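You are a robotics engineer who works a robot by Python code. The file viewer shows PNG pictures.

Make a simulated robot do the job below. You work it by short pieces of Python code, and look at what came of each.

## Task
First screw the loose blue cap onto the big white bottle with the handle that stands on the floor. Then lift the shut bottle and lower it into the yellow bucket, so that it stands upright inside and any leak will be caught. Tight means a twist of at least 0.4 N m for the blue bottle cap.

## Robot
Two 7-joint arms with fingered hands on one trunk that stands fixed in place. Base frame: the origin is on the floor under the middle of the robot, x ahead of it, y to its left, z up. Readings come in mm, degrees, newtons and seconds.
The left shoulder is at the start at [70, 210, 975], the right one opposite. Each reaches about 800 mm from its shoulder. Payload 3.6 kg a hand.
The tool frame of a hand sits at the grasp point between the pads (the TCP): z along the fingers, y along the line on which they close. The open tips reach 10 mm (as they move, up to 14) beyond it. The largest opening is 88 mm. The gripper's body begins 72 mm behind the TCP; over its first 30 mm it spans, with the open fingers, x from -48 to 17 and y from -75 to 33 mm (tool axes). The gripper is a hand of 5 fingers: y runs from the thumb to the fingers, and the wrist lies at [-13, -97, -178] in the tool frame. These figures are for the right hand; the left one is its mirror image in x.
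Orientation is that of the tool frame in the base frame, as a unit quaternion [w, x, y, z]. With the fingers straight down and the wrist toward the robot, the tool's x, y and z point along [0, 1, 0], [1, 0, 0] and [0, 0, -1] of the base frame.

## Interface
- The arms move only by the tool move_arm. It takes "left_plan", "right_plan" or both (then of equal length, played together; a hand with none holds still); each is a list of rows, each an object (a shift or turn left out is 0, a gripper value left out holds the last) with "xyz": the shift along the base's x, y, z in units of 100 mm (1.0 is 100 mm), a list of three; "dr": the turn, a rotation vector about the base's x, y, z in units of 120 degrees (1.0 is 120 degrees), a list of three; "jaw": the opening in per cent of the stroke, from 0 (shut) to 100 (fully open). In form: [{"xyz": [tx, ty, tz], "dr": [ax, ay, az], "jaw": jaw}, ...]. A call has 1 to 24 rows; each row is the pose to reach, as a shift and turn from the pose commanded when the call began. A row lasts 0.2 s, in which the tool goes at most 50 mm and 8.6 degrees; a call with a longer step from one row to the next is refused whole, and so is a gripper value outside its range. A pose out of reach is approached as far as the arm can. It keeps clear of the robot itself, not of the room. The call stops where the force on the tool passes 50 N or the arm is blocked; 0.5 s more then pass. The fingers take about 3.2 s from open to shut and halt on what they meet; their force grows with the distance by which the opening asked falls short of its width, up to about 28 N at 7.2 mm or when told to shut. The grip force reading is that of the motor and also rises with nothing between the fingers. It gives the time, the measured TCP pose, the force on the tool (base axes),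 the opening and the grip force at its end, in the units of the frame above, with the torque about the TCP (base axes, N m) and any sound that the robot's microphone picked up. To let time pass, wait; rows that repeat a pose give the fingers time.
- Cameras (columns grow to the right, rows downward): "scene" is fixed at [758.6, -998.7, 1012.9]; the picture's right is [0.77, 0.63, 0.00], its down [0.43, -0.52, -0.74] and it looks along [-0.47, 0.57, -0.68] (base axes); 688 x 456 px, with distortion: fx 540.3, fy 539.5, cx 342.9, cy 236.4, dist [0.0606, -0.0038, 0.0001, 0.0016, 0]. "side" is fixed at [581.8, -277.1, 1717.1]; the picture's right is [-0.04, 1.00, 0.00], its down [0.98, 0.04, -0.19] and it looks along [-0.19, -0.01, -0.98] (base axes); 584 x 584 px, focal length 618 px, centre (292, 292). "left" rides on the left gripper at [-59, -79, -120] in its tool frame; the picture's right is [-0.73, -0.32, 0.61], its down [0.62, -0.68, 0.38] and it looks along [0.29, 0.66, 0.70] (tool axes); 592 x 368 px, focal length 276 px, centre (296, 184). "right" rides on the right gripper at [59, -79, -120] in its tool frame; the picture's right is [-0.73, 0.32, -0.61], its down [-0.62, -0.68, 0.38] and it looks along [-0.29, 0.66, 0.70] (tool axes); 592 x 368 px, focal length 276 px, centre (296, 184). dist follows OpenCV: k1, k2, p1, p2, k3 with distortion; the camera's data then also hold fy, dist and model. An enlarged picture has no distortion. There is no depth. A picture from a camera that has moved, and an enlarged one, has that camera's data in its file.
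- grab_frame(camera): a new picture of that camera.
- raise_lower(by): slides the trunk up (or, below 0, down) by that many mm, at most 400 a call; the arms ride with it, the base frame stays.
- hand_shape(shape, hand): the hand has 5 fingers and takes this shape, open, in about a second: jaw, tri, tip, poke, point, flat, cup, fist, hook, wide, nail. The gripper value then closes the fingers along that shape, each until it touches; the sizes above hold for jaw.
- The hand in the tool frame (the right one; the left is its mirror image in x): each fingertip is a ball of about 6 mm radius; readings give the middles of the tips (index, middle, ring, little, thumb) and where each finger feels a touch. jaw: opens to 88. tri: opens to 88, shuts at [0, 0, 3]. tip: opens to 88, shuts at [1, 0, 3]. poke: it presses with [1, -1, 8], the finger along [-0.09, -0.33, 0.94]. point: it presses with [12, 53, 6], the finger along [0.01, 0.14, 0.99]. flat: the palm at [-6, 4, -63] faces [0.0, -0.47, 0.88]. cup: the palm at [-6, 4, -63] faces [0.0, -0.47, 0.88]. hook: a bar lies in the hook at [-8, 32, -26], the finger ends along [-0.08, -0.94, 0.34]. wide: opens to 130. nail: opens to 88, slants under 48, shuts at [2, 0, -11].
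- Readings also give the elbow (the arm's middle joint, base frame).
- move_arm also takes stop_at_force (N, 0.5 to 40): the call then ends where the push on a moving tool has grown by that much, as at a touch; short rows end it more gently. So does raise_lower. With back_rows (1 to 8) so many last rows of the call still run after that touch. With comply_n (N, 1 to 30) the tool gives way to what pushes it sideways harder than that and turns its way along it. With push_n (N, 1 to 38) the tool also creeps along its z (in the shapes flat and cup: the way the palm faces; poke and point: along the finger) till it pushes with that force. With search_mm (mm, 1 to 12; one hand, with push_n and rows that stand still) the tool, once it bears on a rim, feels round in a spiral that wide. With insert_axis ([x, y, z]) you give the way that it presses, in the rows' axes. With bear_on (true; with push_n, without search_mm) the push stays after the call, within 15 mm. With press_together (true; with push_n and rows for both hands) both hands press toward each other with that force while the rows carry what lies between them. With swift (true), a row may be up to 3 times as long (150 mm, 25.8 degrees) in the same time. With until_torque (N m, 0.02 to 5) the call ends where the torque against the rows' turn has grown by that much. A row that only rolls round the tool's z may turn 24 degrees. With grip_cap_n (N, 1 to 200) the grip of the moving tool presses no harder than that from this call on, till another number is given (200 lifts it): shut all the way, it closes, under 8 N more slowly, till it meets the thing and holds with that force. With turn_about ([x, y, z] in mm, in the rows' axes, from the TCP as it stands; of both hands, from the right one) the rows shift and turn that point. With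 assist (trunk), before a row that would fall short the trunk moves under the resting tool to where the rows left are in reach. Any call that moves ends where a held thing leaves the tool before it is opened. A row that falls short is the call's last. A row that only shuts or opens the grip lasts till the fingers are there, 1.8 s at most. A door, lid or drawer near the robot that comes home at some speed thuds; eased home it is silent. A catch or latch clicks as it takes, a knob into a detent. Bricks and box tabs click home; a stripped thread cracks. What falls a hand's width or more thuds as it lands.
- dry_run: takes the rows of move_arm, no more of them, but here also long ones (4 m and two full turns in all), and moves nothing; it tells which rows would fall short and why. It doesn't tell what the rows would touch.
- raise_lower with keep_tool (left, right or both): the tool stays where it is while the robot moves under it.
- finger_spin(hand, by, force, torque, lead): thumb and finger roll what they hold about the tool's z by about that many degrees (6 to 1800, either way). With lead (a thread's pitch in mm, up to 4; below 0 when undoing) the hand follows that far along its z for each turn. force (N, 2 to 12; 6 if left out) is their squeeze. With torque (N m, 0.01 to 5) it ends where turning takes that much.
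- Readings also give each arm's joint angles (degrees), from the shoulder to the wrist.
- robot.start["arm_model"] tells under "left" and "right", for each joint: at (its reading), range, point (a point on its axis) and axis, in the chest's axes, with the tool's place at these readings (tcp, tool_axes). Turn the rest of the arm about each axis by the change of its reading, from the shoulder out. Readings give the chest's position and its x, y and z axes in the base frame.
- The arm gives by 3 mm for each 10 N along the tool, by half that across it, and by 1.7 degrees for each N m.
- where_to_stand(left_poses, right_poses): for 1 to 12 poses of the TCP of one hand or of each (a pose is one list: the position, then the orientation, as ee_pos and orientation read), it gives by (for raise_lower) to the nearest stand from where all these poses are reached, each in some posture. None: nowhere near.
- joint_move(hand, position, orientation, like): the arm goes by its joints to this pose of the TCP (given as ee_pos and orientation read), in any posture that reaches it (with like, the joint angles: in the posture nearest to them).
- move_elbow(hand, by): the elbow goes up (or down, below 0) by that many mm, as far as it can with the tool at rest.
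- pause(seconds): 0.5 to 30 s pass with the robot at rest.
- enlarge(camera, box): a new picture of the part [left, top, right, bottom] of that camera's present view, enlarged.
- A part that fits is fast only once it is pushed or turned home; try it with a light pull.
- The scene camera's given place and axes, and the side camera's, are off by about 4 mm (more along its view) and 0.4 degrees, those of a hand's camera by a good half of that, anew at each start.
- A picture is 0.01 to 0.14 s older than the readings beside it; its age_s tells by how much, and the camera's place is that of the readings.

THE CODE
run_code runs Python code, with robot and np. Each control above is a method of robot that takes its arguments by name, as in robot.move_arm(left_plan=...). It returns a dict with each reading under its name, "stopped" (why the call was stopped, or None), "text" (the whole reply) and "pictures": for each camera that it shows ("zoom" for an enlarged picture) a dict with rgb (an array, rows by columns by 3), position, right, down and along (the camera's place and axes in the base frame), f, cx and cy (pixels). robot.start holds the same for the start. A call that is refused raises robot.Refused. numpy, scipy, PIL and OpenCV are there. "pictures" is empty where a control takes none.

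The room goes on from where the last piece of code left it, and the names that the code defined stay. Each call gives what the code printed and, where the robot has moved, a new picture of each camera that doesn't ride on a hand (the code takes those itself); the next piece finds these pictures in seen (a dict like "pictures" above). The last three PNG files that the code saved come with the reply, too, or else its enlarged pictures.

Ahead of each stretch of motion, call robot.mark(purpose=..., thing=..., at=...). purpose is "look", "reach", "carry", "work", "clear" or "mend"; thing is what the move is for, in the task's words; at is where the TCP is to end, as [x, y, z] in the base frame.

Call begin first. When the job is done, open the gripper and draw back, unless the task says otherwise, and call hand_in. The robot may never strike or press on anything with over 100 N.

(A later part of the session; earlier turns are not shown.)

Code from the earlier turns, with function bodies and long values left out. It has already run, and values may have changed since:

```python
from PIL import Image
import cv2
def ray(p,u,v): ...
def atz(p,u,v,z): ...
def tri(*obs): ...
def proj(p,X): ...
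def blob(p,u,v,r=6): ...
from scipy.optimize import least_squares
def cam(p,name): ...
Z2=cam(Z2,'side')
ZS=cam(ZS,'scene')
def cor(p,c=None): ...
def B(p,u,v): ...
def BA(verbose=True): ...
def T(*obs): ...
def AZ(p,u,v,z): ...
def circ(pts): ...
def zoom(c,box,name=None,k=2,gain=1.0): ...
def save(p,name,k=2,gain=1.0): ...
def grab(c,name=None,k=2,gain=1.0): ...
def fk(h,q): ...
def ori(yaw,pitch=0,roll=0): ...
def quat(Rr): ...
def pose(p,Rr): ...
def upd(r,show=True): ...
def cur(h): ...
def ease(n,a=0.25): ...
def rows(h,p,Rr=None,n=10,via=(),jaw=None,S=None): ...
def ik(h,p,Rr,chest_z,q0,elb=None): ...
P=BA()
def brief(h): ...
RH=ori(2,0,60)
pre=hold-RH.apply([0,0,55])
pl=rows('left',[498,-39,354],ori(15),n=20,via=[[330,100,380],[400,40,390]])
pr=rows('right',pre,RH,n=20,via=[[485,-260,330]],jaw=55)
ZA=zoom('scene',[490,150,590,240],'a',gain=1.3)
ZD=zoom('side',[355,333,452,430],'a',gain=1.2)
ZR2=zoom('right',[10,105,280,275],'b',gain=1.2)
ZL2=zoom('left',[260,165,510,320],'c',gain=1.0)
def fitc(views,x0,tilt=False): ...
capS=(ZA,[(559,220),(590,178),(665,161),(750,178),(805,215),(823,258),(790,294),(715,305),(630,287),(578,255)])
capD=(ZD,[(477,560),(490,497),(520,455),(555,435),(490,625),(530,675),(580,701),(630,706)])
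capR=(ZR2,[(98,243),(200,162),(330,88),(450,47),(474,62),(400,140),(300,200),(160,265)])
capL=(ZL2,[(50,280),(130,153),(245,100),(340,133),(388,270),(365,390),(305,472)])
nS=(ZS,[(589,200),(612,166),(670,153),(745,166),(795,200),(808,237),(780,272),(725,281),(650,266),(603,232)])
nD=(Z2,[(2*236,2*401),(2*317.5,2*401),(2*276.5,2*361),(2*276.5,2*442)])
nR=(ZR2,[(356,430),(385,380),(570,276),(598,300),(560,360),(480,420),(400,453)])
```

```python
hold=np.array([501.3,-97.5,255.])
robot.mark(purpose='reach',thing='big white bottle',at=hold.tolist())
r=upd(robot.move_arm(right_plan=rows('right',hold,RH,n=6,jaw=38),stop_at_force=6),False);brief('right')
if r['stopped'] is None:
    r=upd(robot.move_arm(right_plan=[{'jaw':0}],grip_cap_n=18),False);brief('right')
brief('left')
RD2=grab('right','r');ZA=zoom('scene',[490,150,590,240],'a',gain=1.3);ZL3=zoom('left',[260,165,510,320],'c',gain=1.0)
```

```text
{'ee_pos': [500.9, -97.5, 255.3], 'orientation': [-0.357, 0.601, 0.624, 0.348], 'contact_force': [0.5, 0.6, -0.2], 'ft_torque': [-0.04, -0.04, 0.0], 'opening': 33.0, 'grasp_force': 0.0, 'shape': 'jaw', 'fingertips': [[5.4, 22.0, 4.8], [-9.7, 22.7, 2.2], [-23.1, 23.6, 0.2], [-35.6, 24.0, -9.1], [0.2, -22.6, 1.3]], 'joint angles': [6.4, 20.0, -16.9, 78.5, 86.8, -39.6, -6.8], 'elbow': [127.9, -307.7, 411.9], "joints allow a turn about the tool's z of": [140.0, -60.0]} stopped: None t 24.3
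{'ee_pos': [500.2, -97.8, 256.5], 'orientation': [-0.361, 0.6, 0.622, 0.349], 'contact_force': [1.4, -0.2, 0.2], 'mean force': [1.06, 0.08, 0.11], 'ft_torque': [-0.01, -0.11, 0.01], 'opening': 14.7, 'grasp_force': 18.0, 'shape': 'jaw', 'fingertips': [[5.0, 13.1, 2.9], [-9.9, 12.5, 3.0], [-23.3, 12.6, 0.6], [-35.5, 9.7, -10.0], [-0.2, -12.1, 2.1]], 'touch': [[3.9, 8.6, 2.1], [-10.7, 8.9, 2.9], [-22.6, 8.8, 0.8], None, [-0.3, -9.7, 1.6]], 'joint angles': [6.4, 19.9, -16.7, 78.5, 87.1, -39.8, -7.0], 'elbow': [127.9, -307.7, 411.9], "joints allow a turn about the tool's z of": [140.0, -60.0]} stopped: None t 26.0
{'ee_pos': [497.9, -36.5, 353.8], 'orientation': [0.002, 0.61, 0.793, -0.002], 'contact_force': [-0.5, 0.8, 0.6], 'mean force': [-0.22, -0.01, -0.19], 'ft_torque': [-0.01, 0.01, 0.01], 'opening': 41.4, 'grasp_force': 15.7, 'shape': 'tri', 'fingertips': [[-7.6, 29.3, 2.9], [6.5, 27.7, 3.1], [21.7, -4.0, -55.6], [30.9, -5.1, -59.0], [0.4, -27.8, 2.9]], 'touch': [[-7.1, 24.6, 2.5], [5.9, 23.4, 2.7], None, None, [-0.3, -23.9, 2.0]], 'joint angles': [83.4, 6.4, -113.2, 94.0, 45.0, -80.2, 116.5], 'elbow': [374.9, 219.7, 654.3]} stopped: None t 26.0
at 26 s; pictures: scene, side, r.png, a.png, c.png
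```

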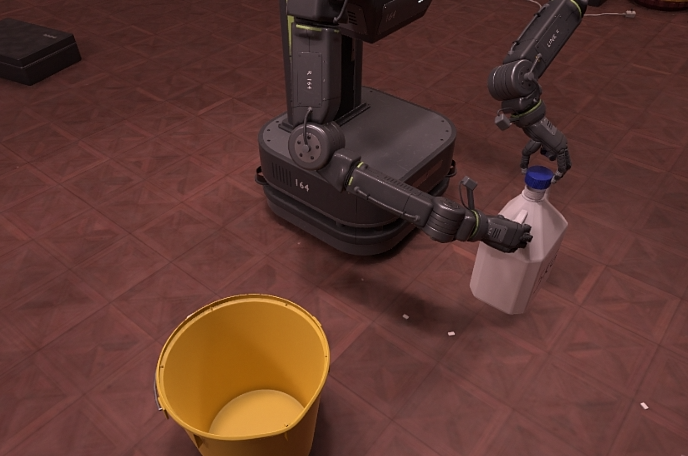

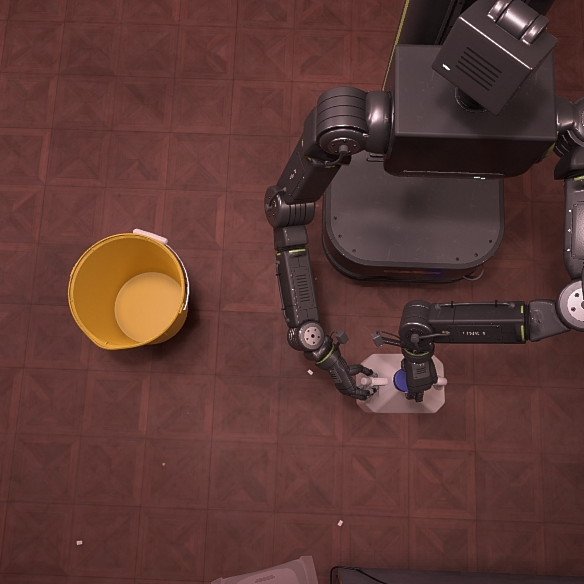

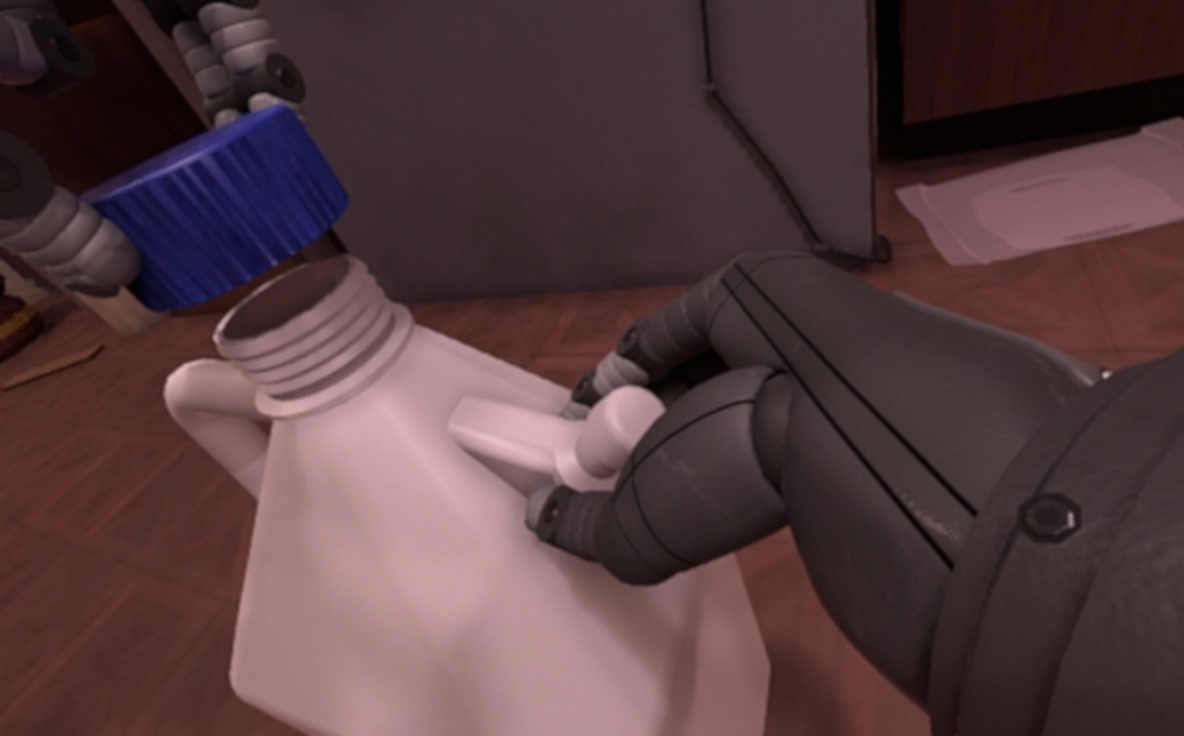

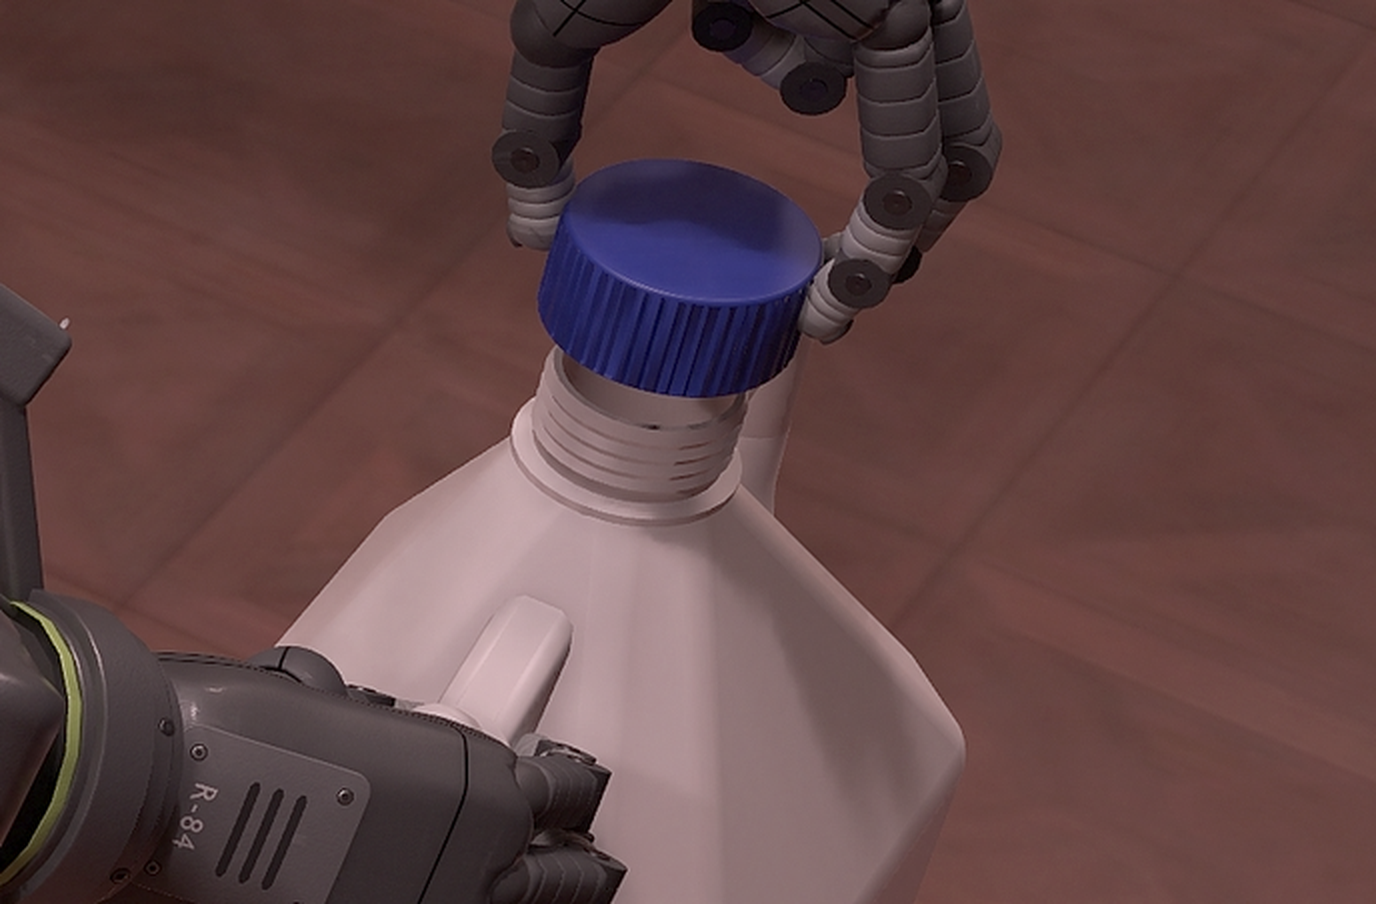

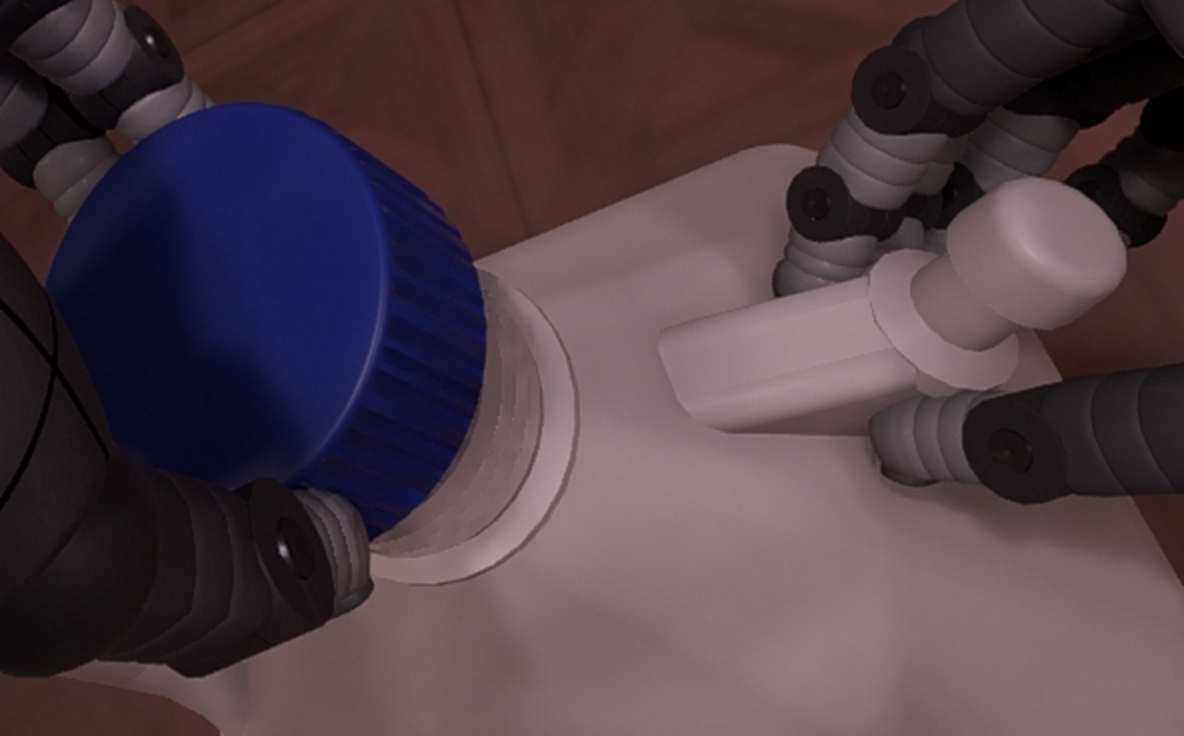

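```python
robot.mark(purpose='carry',thing='blue cap',at=[497.7,-35,325])
pl=[{'xyz':[-.003*s,.014*s,-d/100]} for s,d in [(.4,4),(.8,9),(1,13),(1,16),(1,19),(1,21.5),(1,24),(1,26),(1,28),(1,30),(1,32),(1,34)]]
r=upd(robot.move_arm(left_plan=pl,stop_at_force=3.5));
RD2=grab('right','r');ZA=zoom('scene',[490,150,590,240],'a',gain=1.3);ZL3=zoom('left',[260,165,510,320],'c',gain=1.0)
```

```text
time_s: 27.8
left_ee_pos: [499.1, -36.8, 339.2]
left_orientation: [0.002, 0.61, 0.793, -0.003]
left_contact_force: [-1.1, 2.0, -0.4]
left_ft_torque: [0.04, 0.01, -0.01]
left_opening: 41.4
left_grasp_force: 15.2
left_shape: tri
left_fingertips: [[-6.7, 28.3, 2.8], [6.5, 27.7, 3.1], [21.7, -4.0, -55.6], [30.9, -5.1, -59.0], [0.4, -27.8, 2.9]]
left_touch: [[-6.2, 24.6, 2.4], [6.3, 23.8, 3.0], -, -, [-1.2, -25.5, 1.6]]
left_joint angles: [84.1, 4.5, -117.3, 92.0, 45.7, -76.9, 119.0]
left_elbow: [375.1, 205.9, 653.0]
right_ee_pos: [500.5, -97.7, 256.6]
right_orientation: [-0.36, 0.598, 0.624, 0.351]
right_contact_force: [0.5, 0.6, 0.5]
right_ft_torque: [0.01, -0.11, 0.03]
right_opening: 13.9
right_grasp_force: 17.7
right_shape: jaw
right_fingertips: [[4.3, 12.5, 3.0], [-9.9, 12.5, 3.0], [-23.3, 12.6, 0.6], [-34.7, 9.1, -9.4], [-0.6, -13.2, 1.5]]
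right_touch: [[4.1, 8.8, 3.3], [-10.5, 9.0, 2.6], [-23.0, 9.2, 0.7], -, [0.2, -8.6, 0.6]]
right_joint angles: [6.4, 19.7, -16.6, 78.1, 87.5, -39.9, -7.8]
right_elbow: [130.2, -304.5, 414.3]
left joints allow a turn about the tool's z of: [80.0, -60.0]
trunk travel left (down, up): [-236.0, 704.0]
chest position: [2.5, 0.1, 700.6]
chest axes: [[1.0, 0.0001, -0.0027], [-0.0001, 1.0, 0.0008], [0.0027, -0.0008, 1.0]]
stopped in row 6 (left hand): the force on the tool changed by as much as was asked; the commanded pose now lies on the row's line, as far along as the tool got
at 28 s; pictures: scene, side, r.png, a.png, c.png
```

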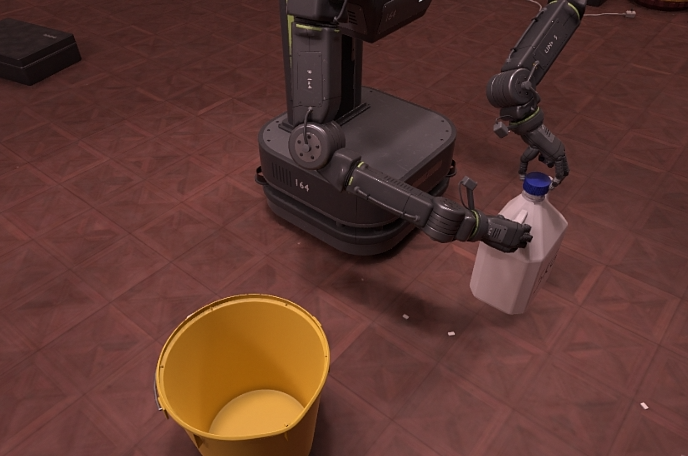

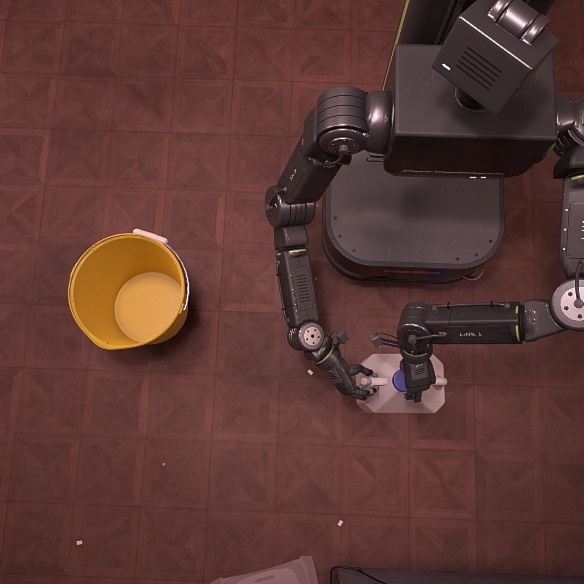

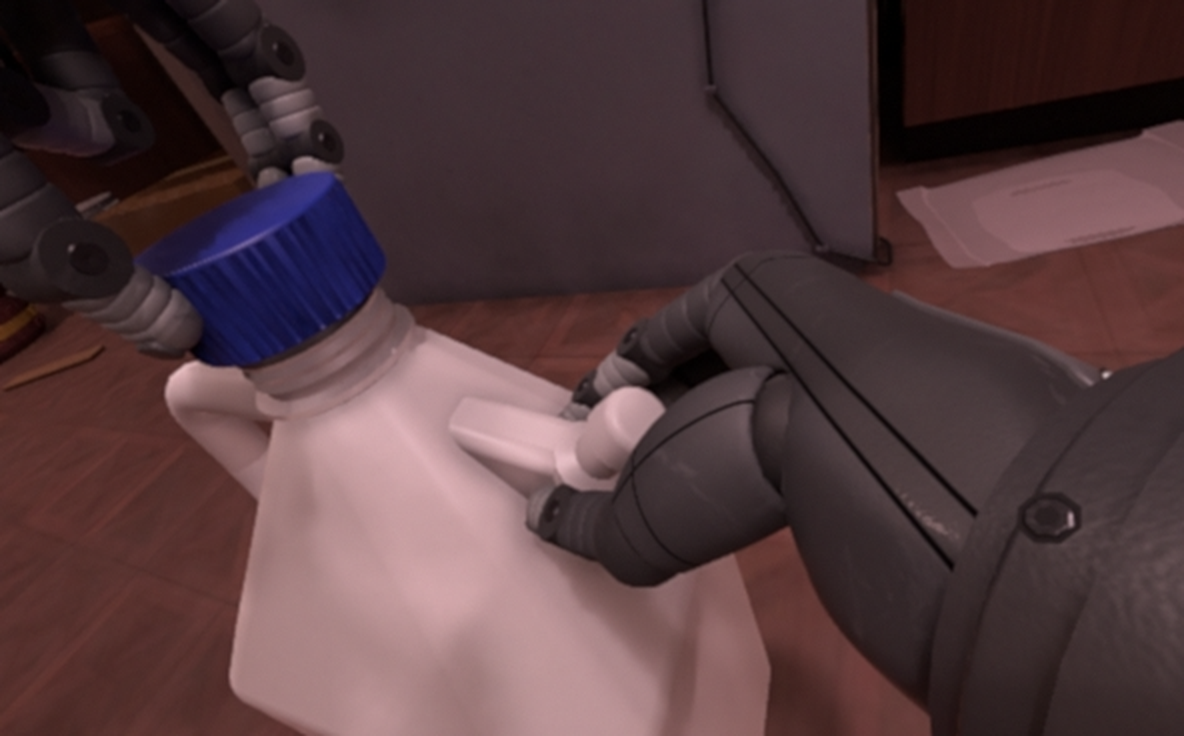

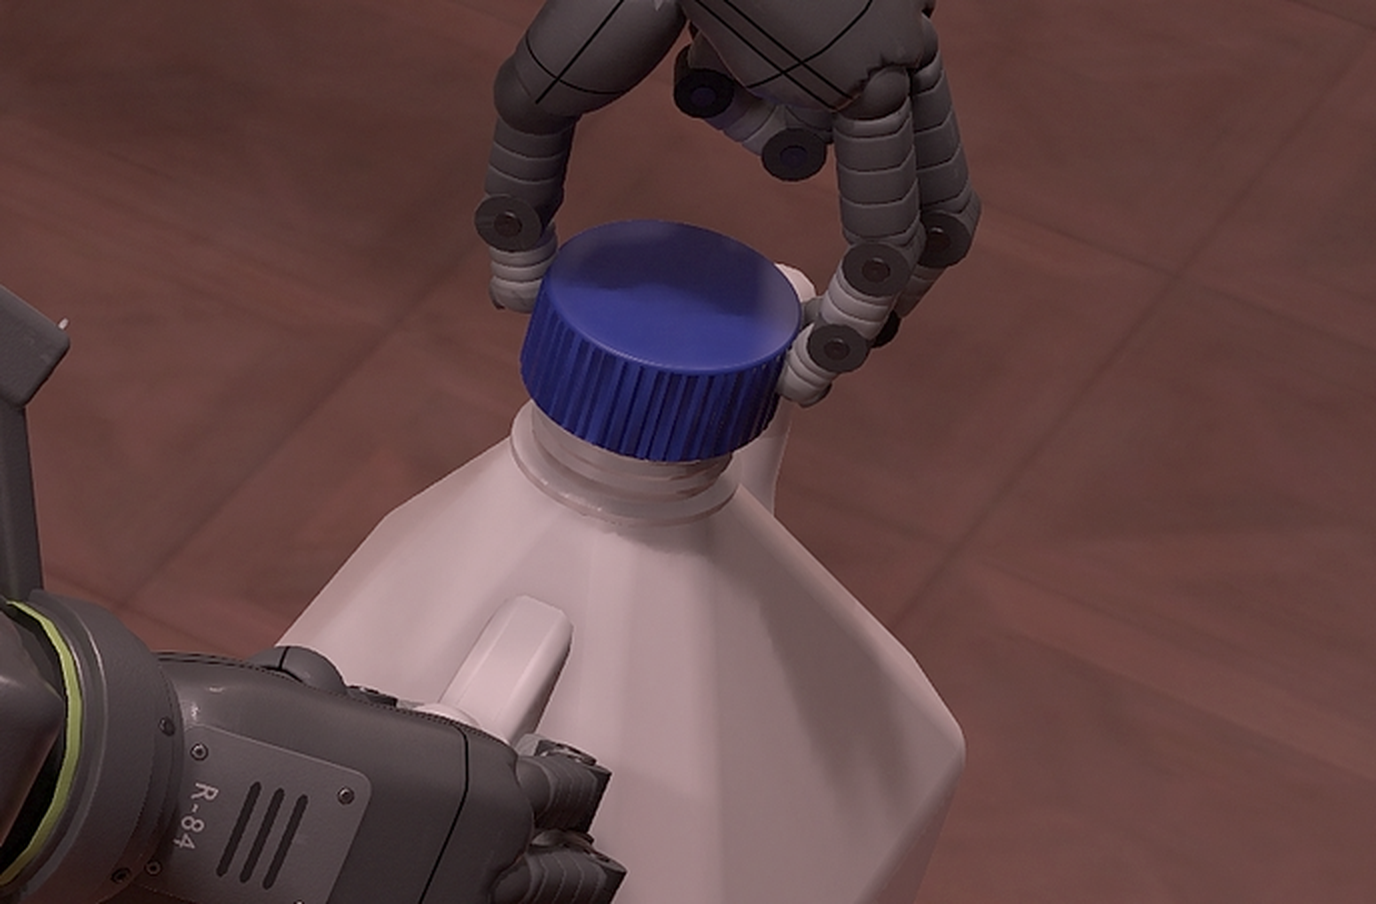

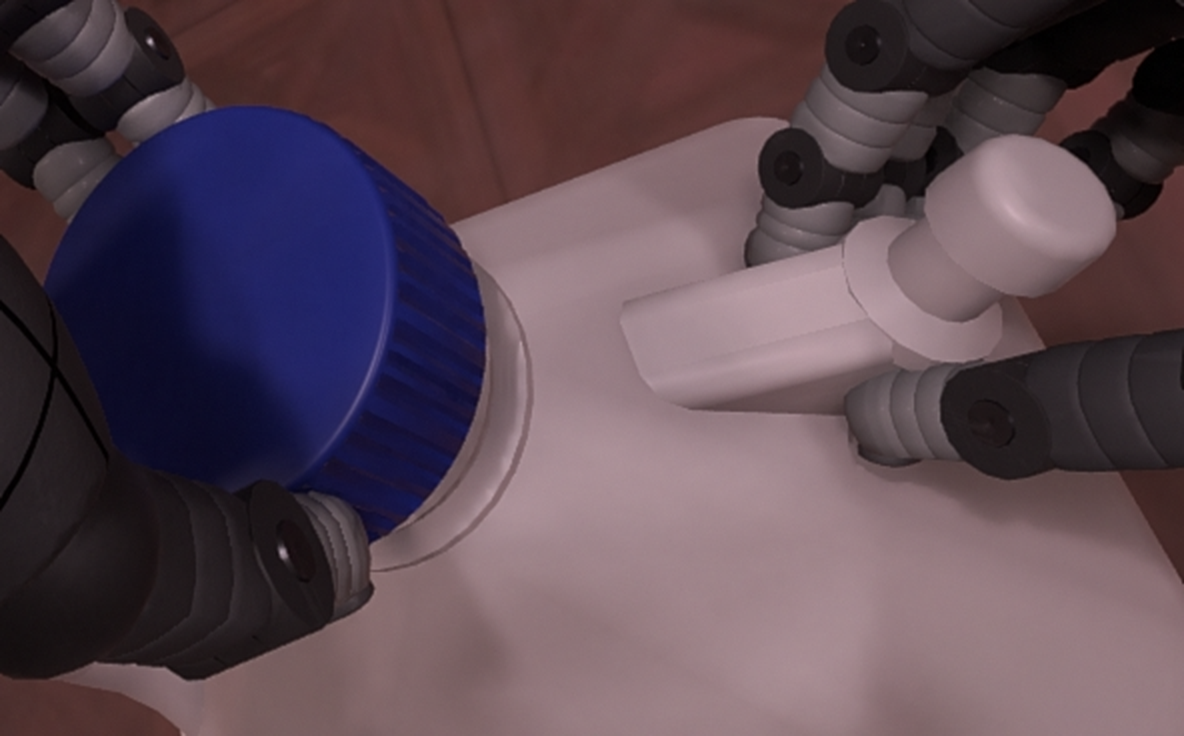

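```python
ZD=zoom('side',[355,333,452,430],'a',gain=1.2)
def bluemask(p):
    a=p['rgb'].astype(float);return ((a[:,:,2]>a[:,:,0]*1.15+4)).astype(np.uint8)
def overlay(p,circs,name,k=2,gain=1.3):
    a=(255*(p['rgb']/255.)**(1/gain)).astype(np.uint8);a=cv2.resize(a,None,fx=k,fy=k,interpolation=cv2.INTER_CUBIC)
    for (x,y,z,rr) in circs:
        t=np.linspace(0,2*np.pi,72)
        for u,v in proj(cor(p),np.c_[x+rr*np.cos(t),y+rr*np.sin(t),z+0*t]):cv2.circle(a,(int(u*k),int(v*k)),1,(0,255,0),-1)
    Image.fromarray(a).save(name+'.png')
cs=[(499.1,-39.6,343.3,25.5),(499.1,-39.6,320.7,25.6)]
overlay(ZA,cs,'b');overlay(ZD,cs,'a')
print(fitc([(ZA,[(541,280),(575,235),(645,219),(730,238),(782,277),(801,322),(770,358),(695,371),(610,352),(560,316)]),(ZL3,[(47,280),(130,153),(250,105),(340,138),(393,275),(370,390),(308,472)]),(RD2,[(137,260),(200,218),(300,175),(335,178),(290,218),(230,250),(165,272)])],[500,-39,343,25.5],True))
```

```text
([499.353, -41.014, 342.375, 25.029, 0.015, -0.028], np.float64(1.81))
at 28 s; pictures: b.png, a.png
```

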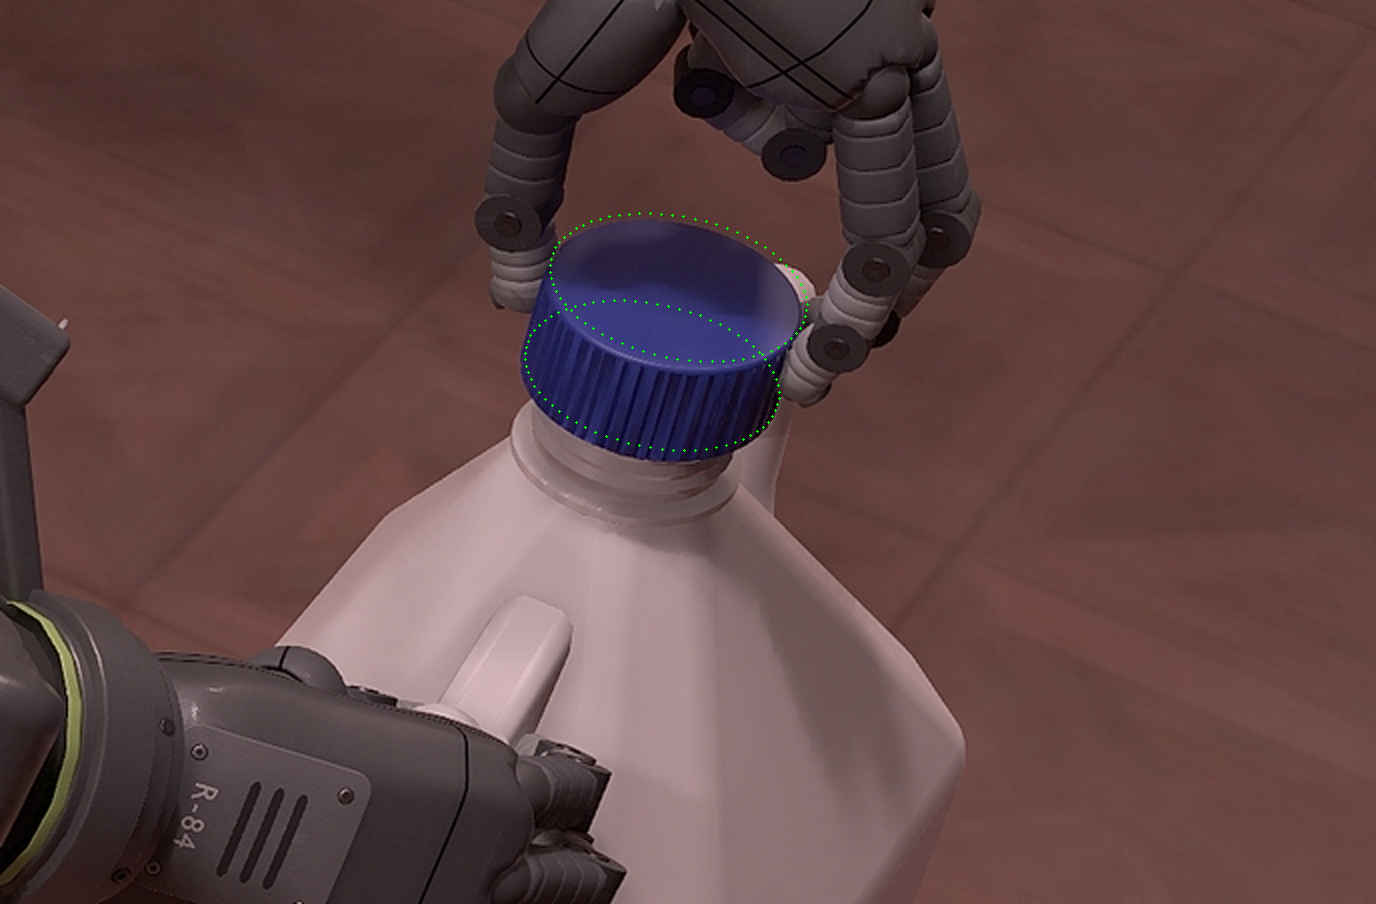

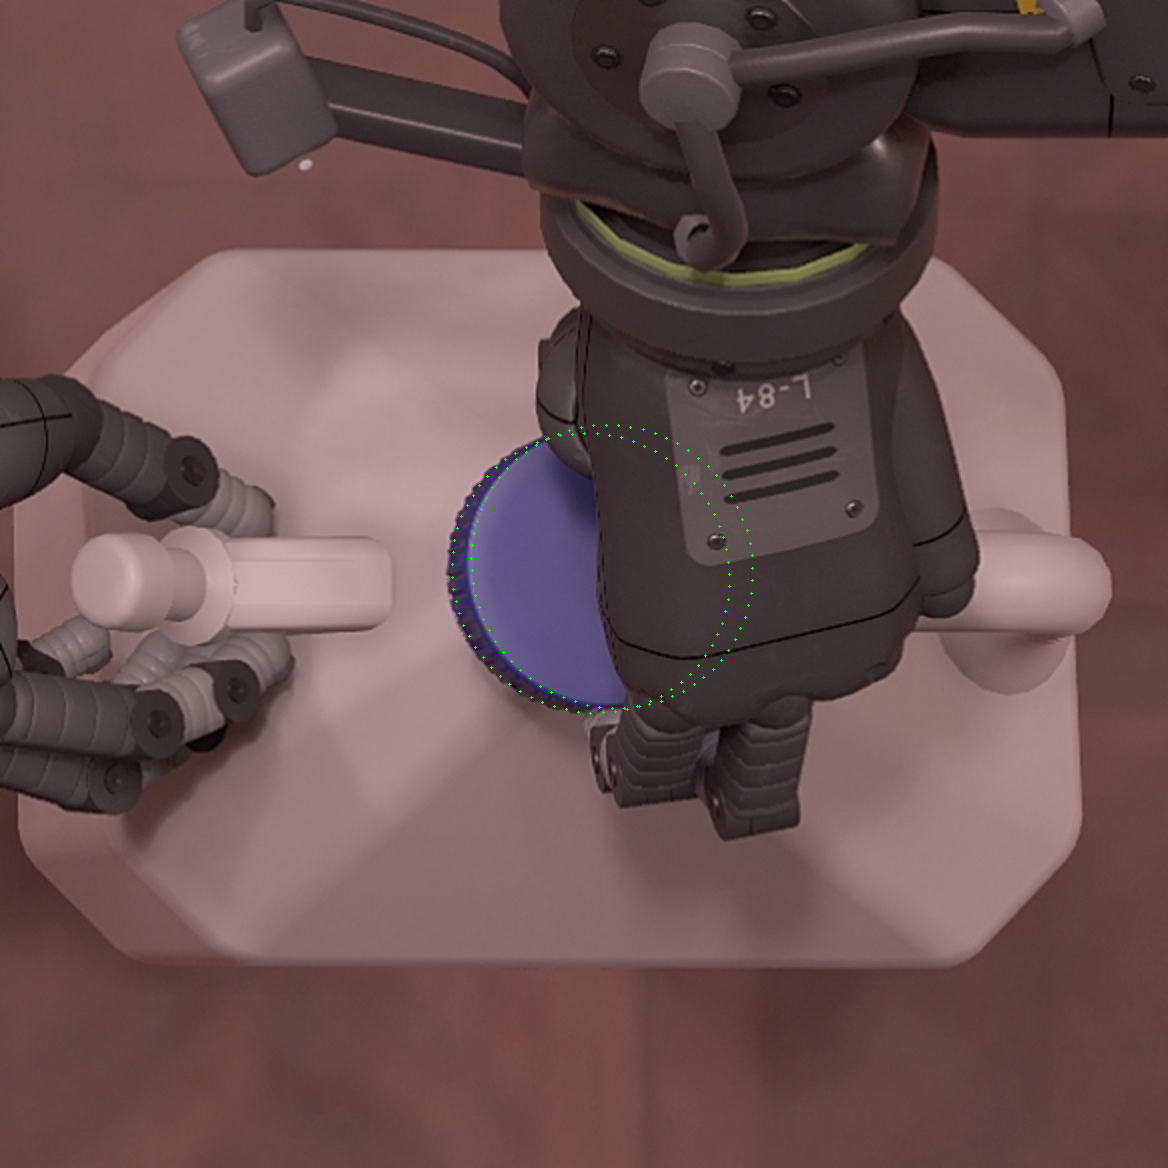

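```python
robot.mark(purpose='work',thing='blue cap',at=[498.4,-35.4,328])
pl=[{'xyz':[-.006,.014,0]}]*7
r=upd(robot.move_arm(left_plan=pl,push_n=5));
RD2=grab('right','r');ZA=zoom('scene',[490,150,590,240]);ZD=zoom('side',[355,333,452,430])
zc=cur('left')[0][2]+3.6;cs=[(499.1,-39.6,zc,25.5),(499.1,-39.6,zc-22.6,25.6)]
overlay(ZA,cs,'b');overlay(ZD,cs,'a')
```

```text
time_s: 29.8
left_ee_pos: [496.9, -35.5, 326.1]
left_orientation: [0.002, 0.609, 0.793, -0.003]
left_contact_force: [-0.7, 0.2, -0.6]
left_mean force: [-0.13, -0.53, 0.17]
left_ft_torque: [-0.01, 0.03, -0.01]
left_opening: 41.4
left_grasp_force: 15.1
left_shape: tri
left_fingertips: [[-6.7, 28.3, 2.8], [6.5, 27.7, 3.1], [21.7, -4.0, -55.6], [30.9, -5.1, -59.0], [-0.7, -27.8, 3.0]]
left_touch: [[-7.1, 24.4, 3.2], [6.9, 24.6, 2.9], -, -, [-1.4, -24.8, 1.4]]
left_joint angles: [82.6, 4.4, -117.9, 91.0, 44.4, -76.1, 119.2]
left_elbow: [374.4, 207.9, 647.7]
right_ee_pos: [500.6, -97.8, 256.6]
right_orientation: [-0.36, 0.599, 0.623, 0.35]
right_contact_force: [-0.5, 0.2, 0.5]
right_mean force: [-0.1, 0.32, -0.09]
right_ft_torque: [0.01, -0.08, -0.01]
right_opening: 13.8
right_grasp_force: 17.3
right_shape: jaw
right_fingertips: [[4.3, 12.5, 3.0], [-9.2, 13.0, 3.1], [-23.3, 12.6, 0.6], [-34.7, 9.1, -9.4], [-0.6, -13.2, 1.5]]
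right_touch: [[2.7, 9.8, 3.0], [-8.9, 9.5, 3.4], [-23.1, 9.1, 0.7], -, [-0.3, -8.0, 1.7]]
right_joint angles: [6.5, 19.7, -16.6, 78.1, 87.5, -39.8, -7.7]
right_elbow: [130.2, -304.5, 414.3]
left joints allow a turn about the tool's z of: [80.0, -60.0]
trunk travel left (down, up): [-236.0, 704.0]
chest position: [2.5, 0.0, 700.6]
chest axes: [[1.0, 0.0, -0.0027], [0.0, 1.0, 0.0009], [0.0027, -0.0009, 1.0]]
at 30 s; pictures: scene, side, r.png, b.png, a.png
```

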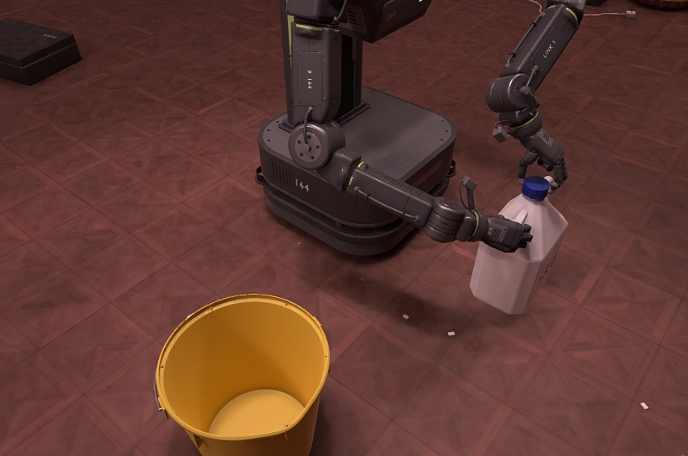

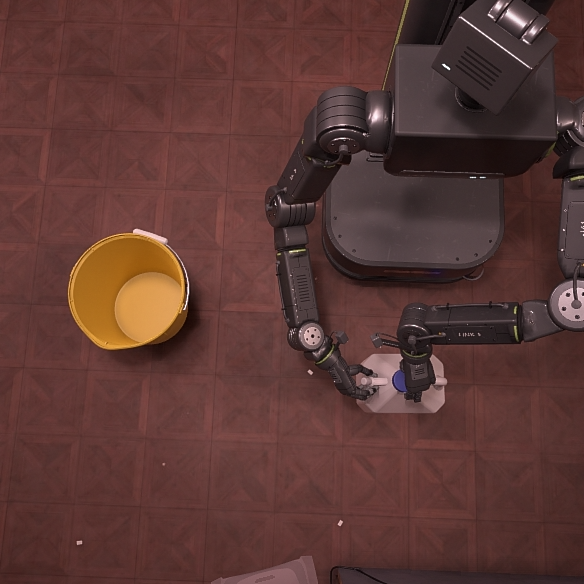

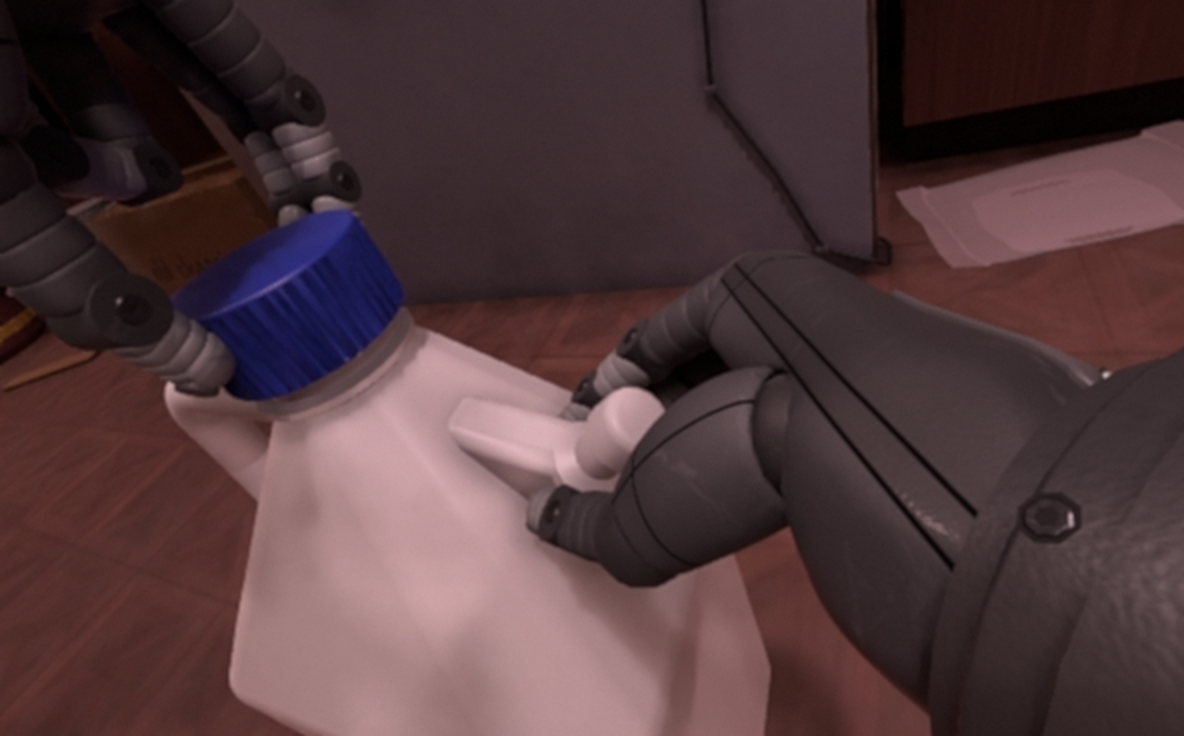

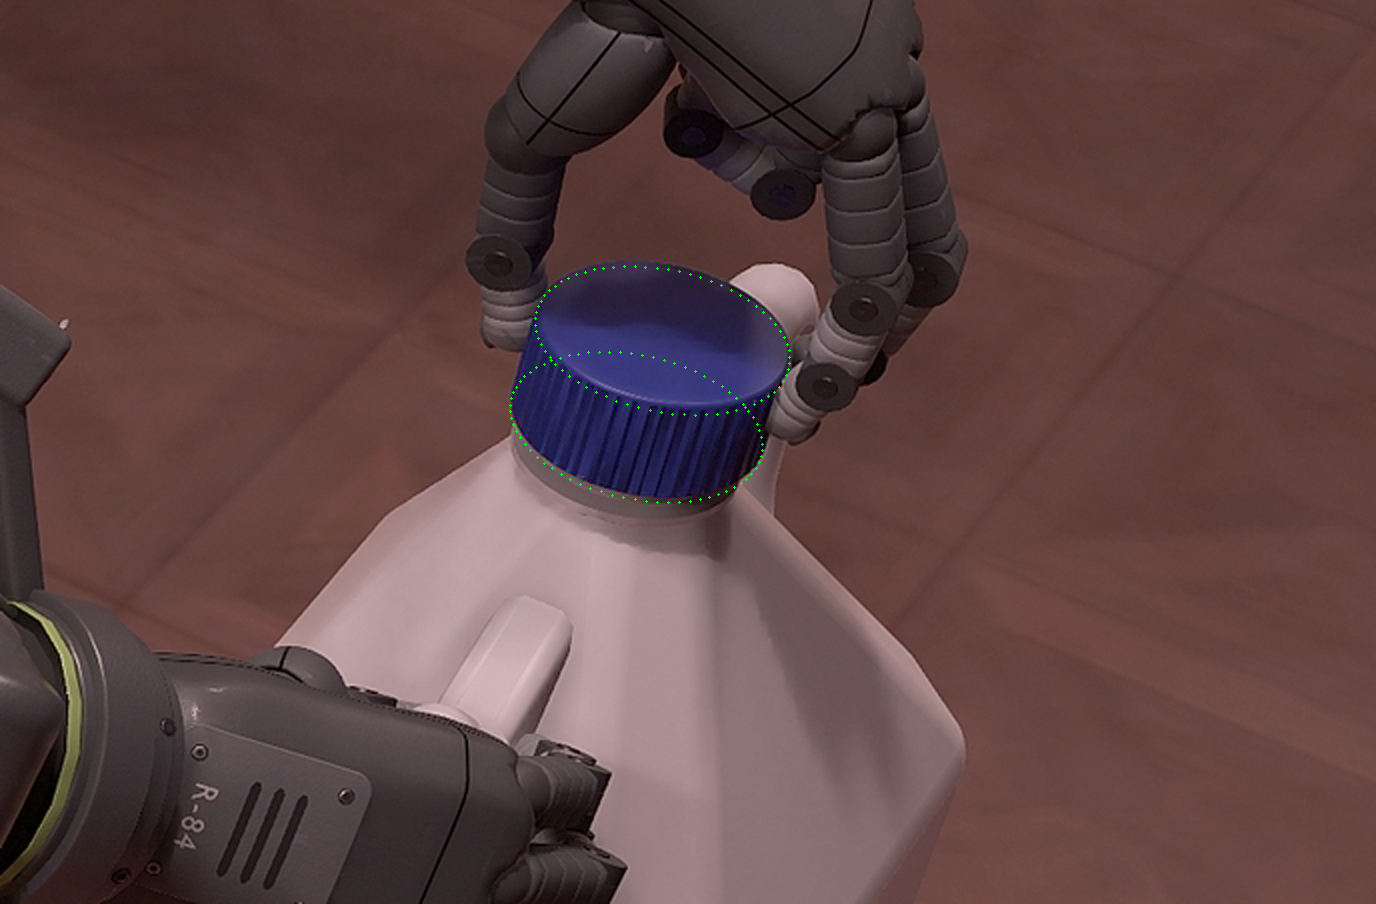

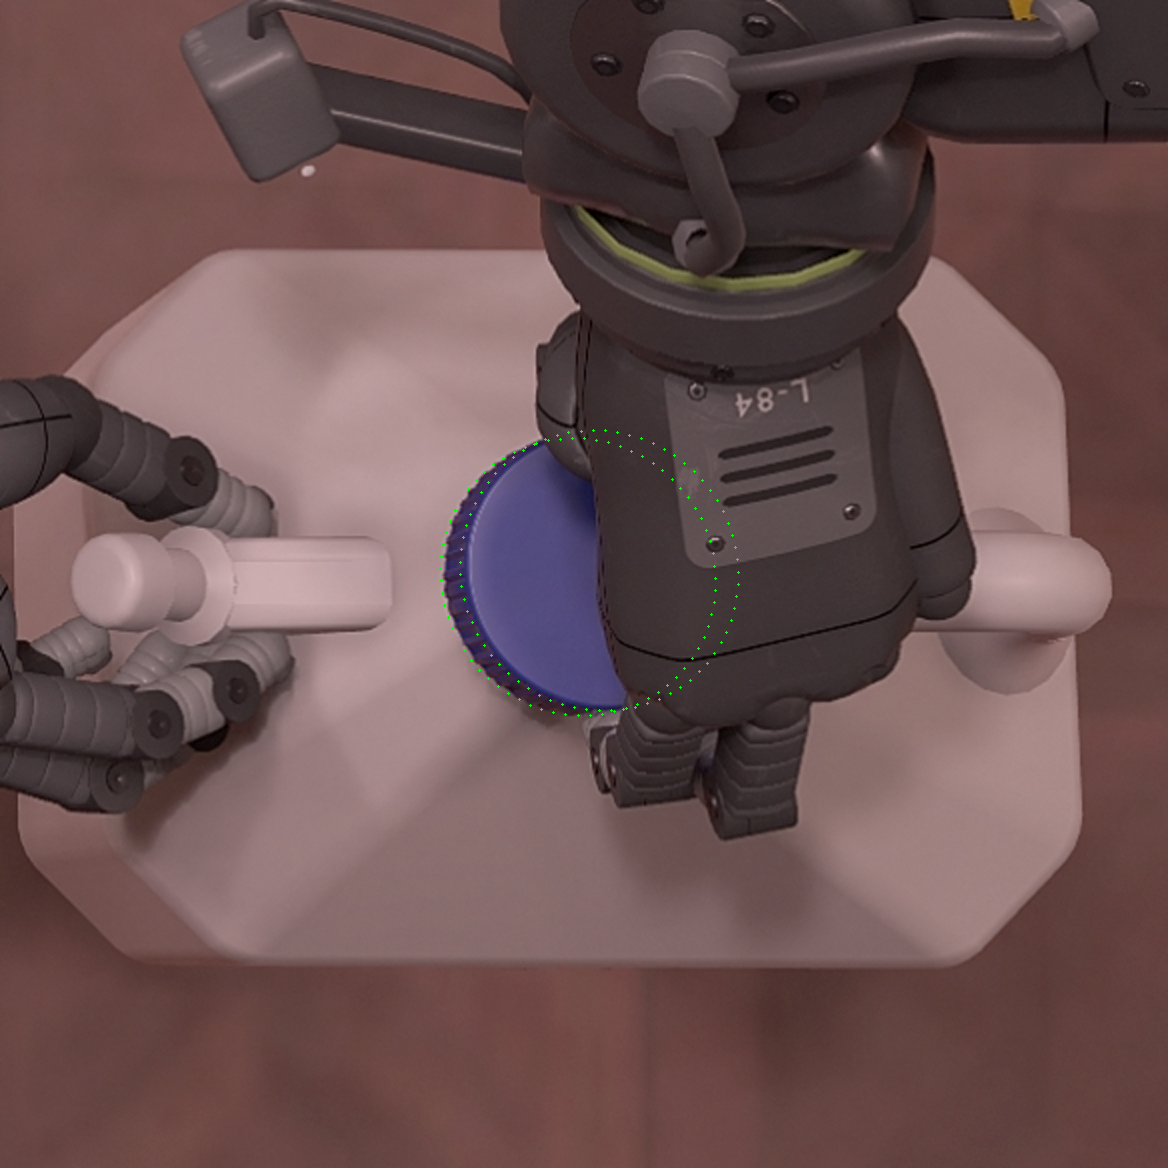

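```python
def turn(deg,n,jaw=None,a=.2):
    out=[]
    for s in ease(n,a):
        q={'dr':[0,0,deg*s/120]}
        if jaw is not None:q['jaw']=jaw
        out.append(q)
    return out
for d in (-100,-120,-135,-150):
    print(d,robot.dry_run(left_plan=turn(d,22))['text'])
```

```text
-100 every row is in reach
left fingertips at the last pose, as now bent (base frame): [[493.0, -64.0, 324.0], [507.0, -62.0, 324.0], [518.0, -30.0, 382.0], [528.0, -29.0, 386.0], [494.0, -8.0, 324.0]]
-120 every row is in reach
left fingertips at the last pose, as now bent (base frame): [[484.0, -61.0, 324.0], [497.0, -64.0, 324.0], [519.0, -37.0, 382.0], [529.0, -40.0, 386.0], [504.0, -8.0, 324.0]]
-135 every row is in reach
left fingertips at the last pose, as now bent (base frame): [[478.0, -56.0, 324.0], [490.0, -63.0, 324.0], [518.0, -43.0, 382.0], [527.0, -48.0, 386.0], [511.0, -11.0, 324.0]]
-150 every row is in reach
left fingertips at the last pose, as now bent (base frame): [[473.0, -50.0, 324.0], [483.0, -60.0, 324.0], [515.0, -48.0, 382.0], [522.0, -55.0, 386.0], [517.0, -15.0, 324.0]]
at 30 s; pictures: scene, side
```

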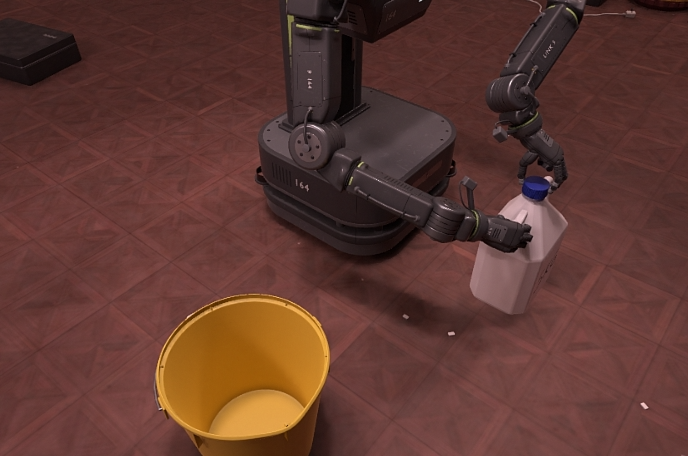

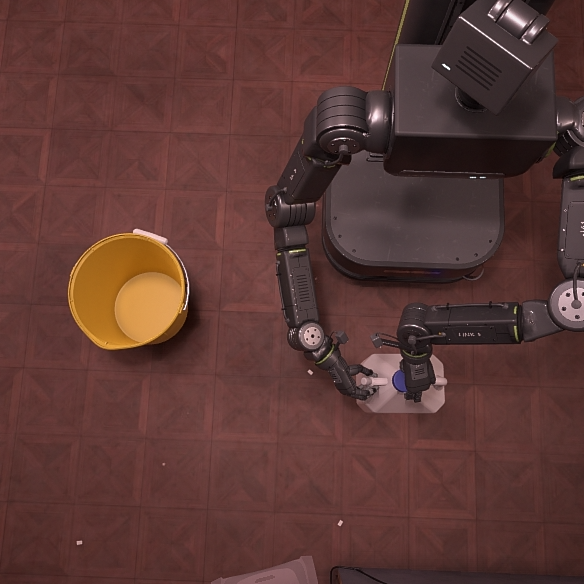

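```python
def yaw(h):
    v=cur(h)[1].apply([0,1,0]);return round(float(np.degrees(np.arctan2(v[1],v[0]))),1)
robot.mark(purpose='work',thing='blue cap',at=[500,-38,322])
r=upd(robot.move_arm(left_plan=turn(-135,21),push_n=5,until_torque=0.4,turn_about=[1.0,-2.0,0]));print(yaw('left'))
RD2=grab('right','r');ZA=zoom('scene',[490,150,590,240]);ZD=zoom('side',[355,333,452,430])
zc=cur('left')[0][2]+4.2;cs=[(499.1,-39.6,zc,25.5),(499.1,-39.6,zc-22.6,25.6)]
overlay(ZA,cs,'b');overlay(ZD,cs,'a')
```

```text
time_s: 32.9
left_ee_pos: [501.2, -36.9, 324.6]
left_orientation: [0.003, 0.981, 0.192, 0.001]
left_contact_force: [0.8, -1.3, 2.4]
left_ft_torque: [0.0, 0.01, 0.03]
left_opening: 40.7
left_grasp_force: 15.2
left_shape: tri
left_fingertips: [[-7.0, 29.0, 2.7], [6.6, 27.9, 3.8], [21.7, -4.0, -55.6], [30.9, -5.1, -59.0], [0.0, -27.4, 2.5]]
left_touch: [[-7.1, 25.5, 3.1], [6.7, 24.1, 3.6], -, -, [-0.7, -23.5, 1.7]]
left_joint angles: [99.7, 4.5, -145.7, 86.8, 51.1, 0.4, 58.5]
left_elbow: [377.9, 220.6, 729.5]
left hand out of reach, approached as far as the arm can: row 13 (row 13: joint 3 at its end (1 is at the shoulder); short by 0.0 mm and 5.0 degrees)
right_ee_pos: [500.6, -97.7, 256.6]
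right_orientation: [-0.36, 0.599, 0.623, 0.35]
right_contact_force: [-0.7, 0.9, -0.6]
right_ft_torque: [0.0, -0.06, 0.04]
right_opening: 13.8
right_grasp_force: 18.0
right_shape: jaw
right_fingertips: [[4.3, 12.5, 3.0], [-9.2, 13.0, 3.1], [-23.3, 12.6, 0.6], [-34.7, 9.1, -9.4], [-0.6, -13.2, 1.5]]
right_touch: [[4.1, 9.1, 2.9], [-8.5, 9.6, 2.7], [-23.0, 9.6, 1.2], -, [-0.3, -9.1, 0.6]]
right_joint angles: [6.5, 19.7, -16.6, 78.1, 87.5, -39.9, -7.7]
right_elbow: [130.6, -304.2, 411.8]
left joints allow a turn about the tool's z of: [0.0, -140.0]
trunk travel left (down, up): [-236.0, 704.0]
chest position: [2.3, 0.1, 700.6]
chest axes: [[1.0, 0.0, -0.0025], [0.0, 1.0, 0.0007], [0.0025, -0.0007, 1.0]]
-67.9
at 33 s; pictures: scene, side, r.png, b.png, a.png
```

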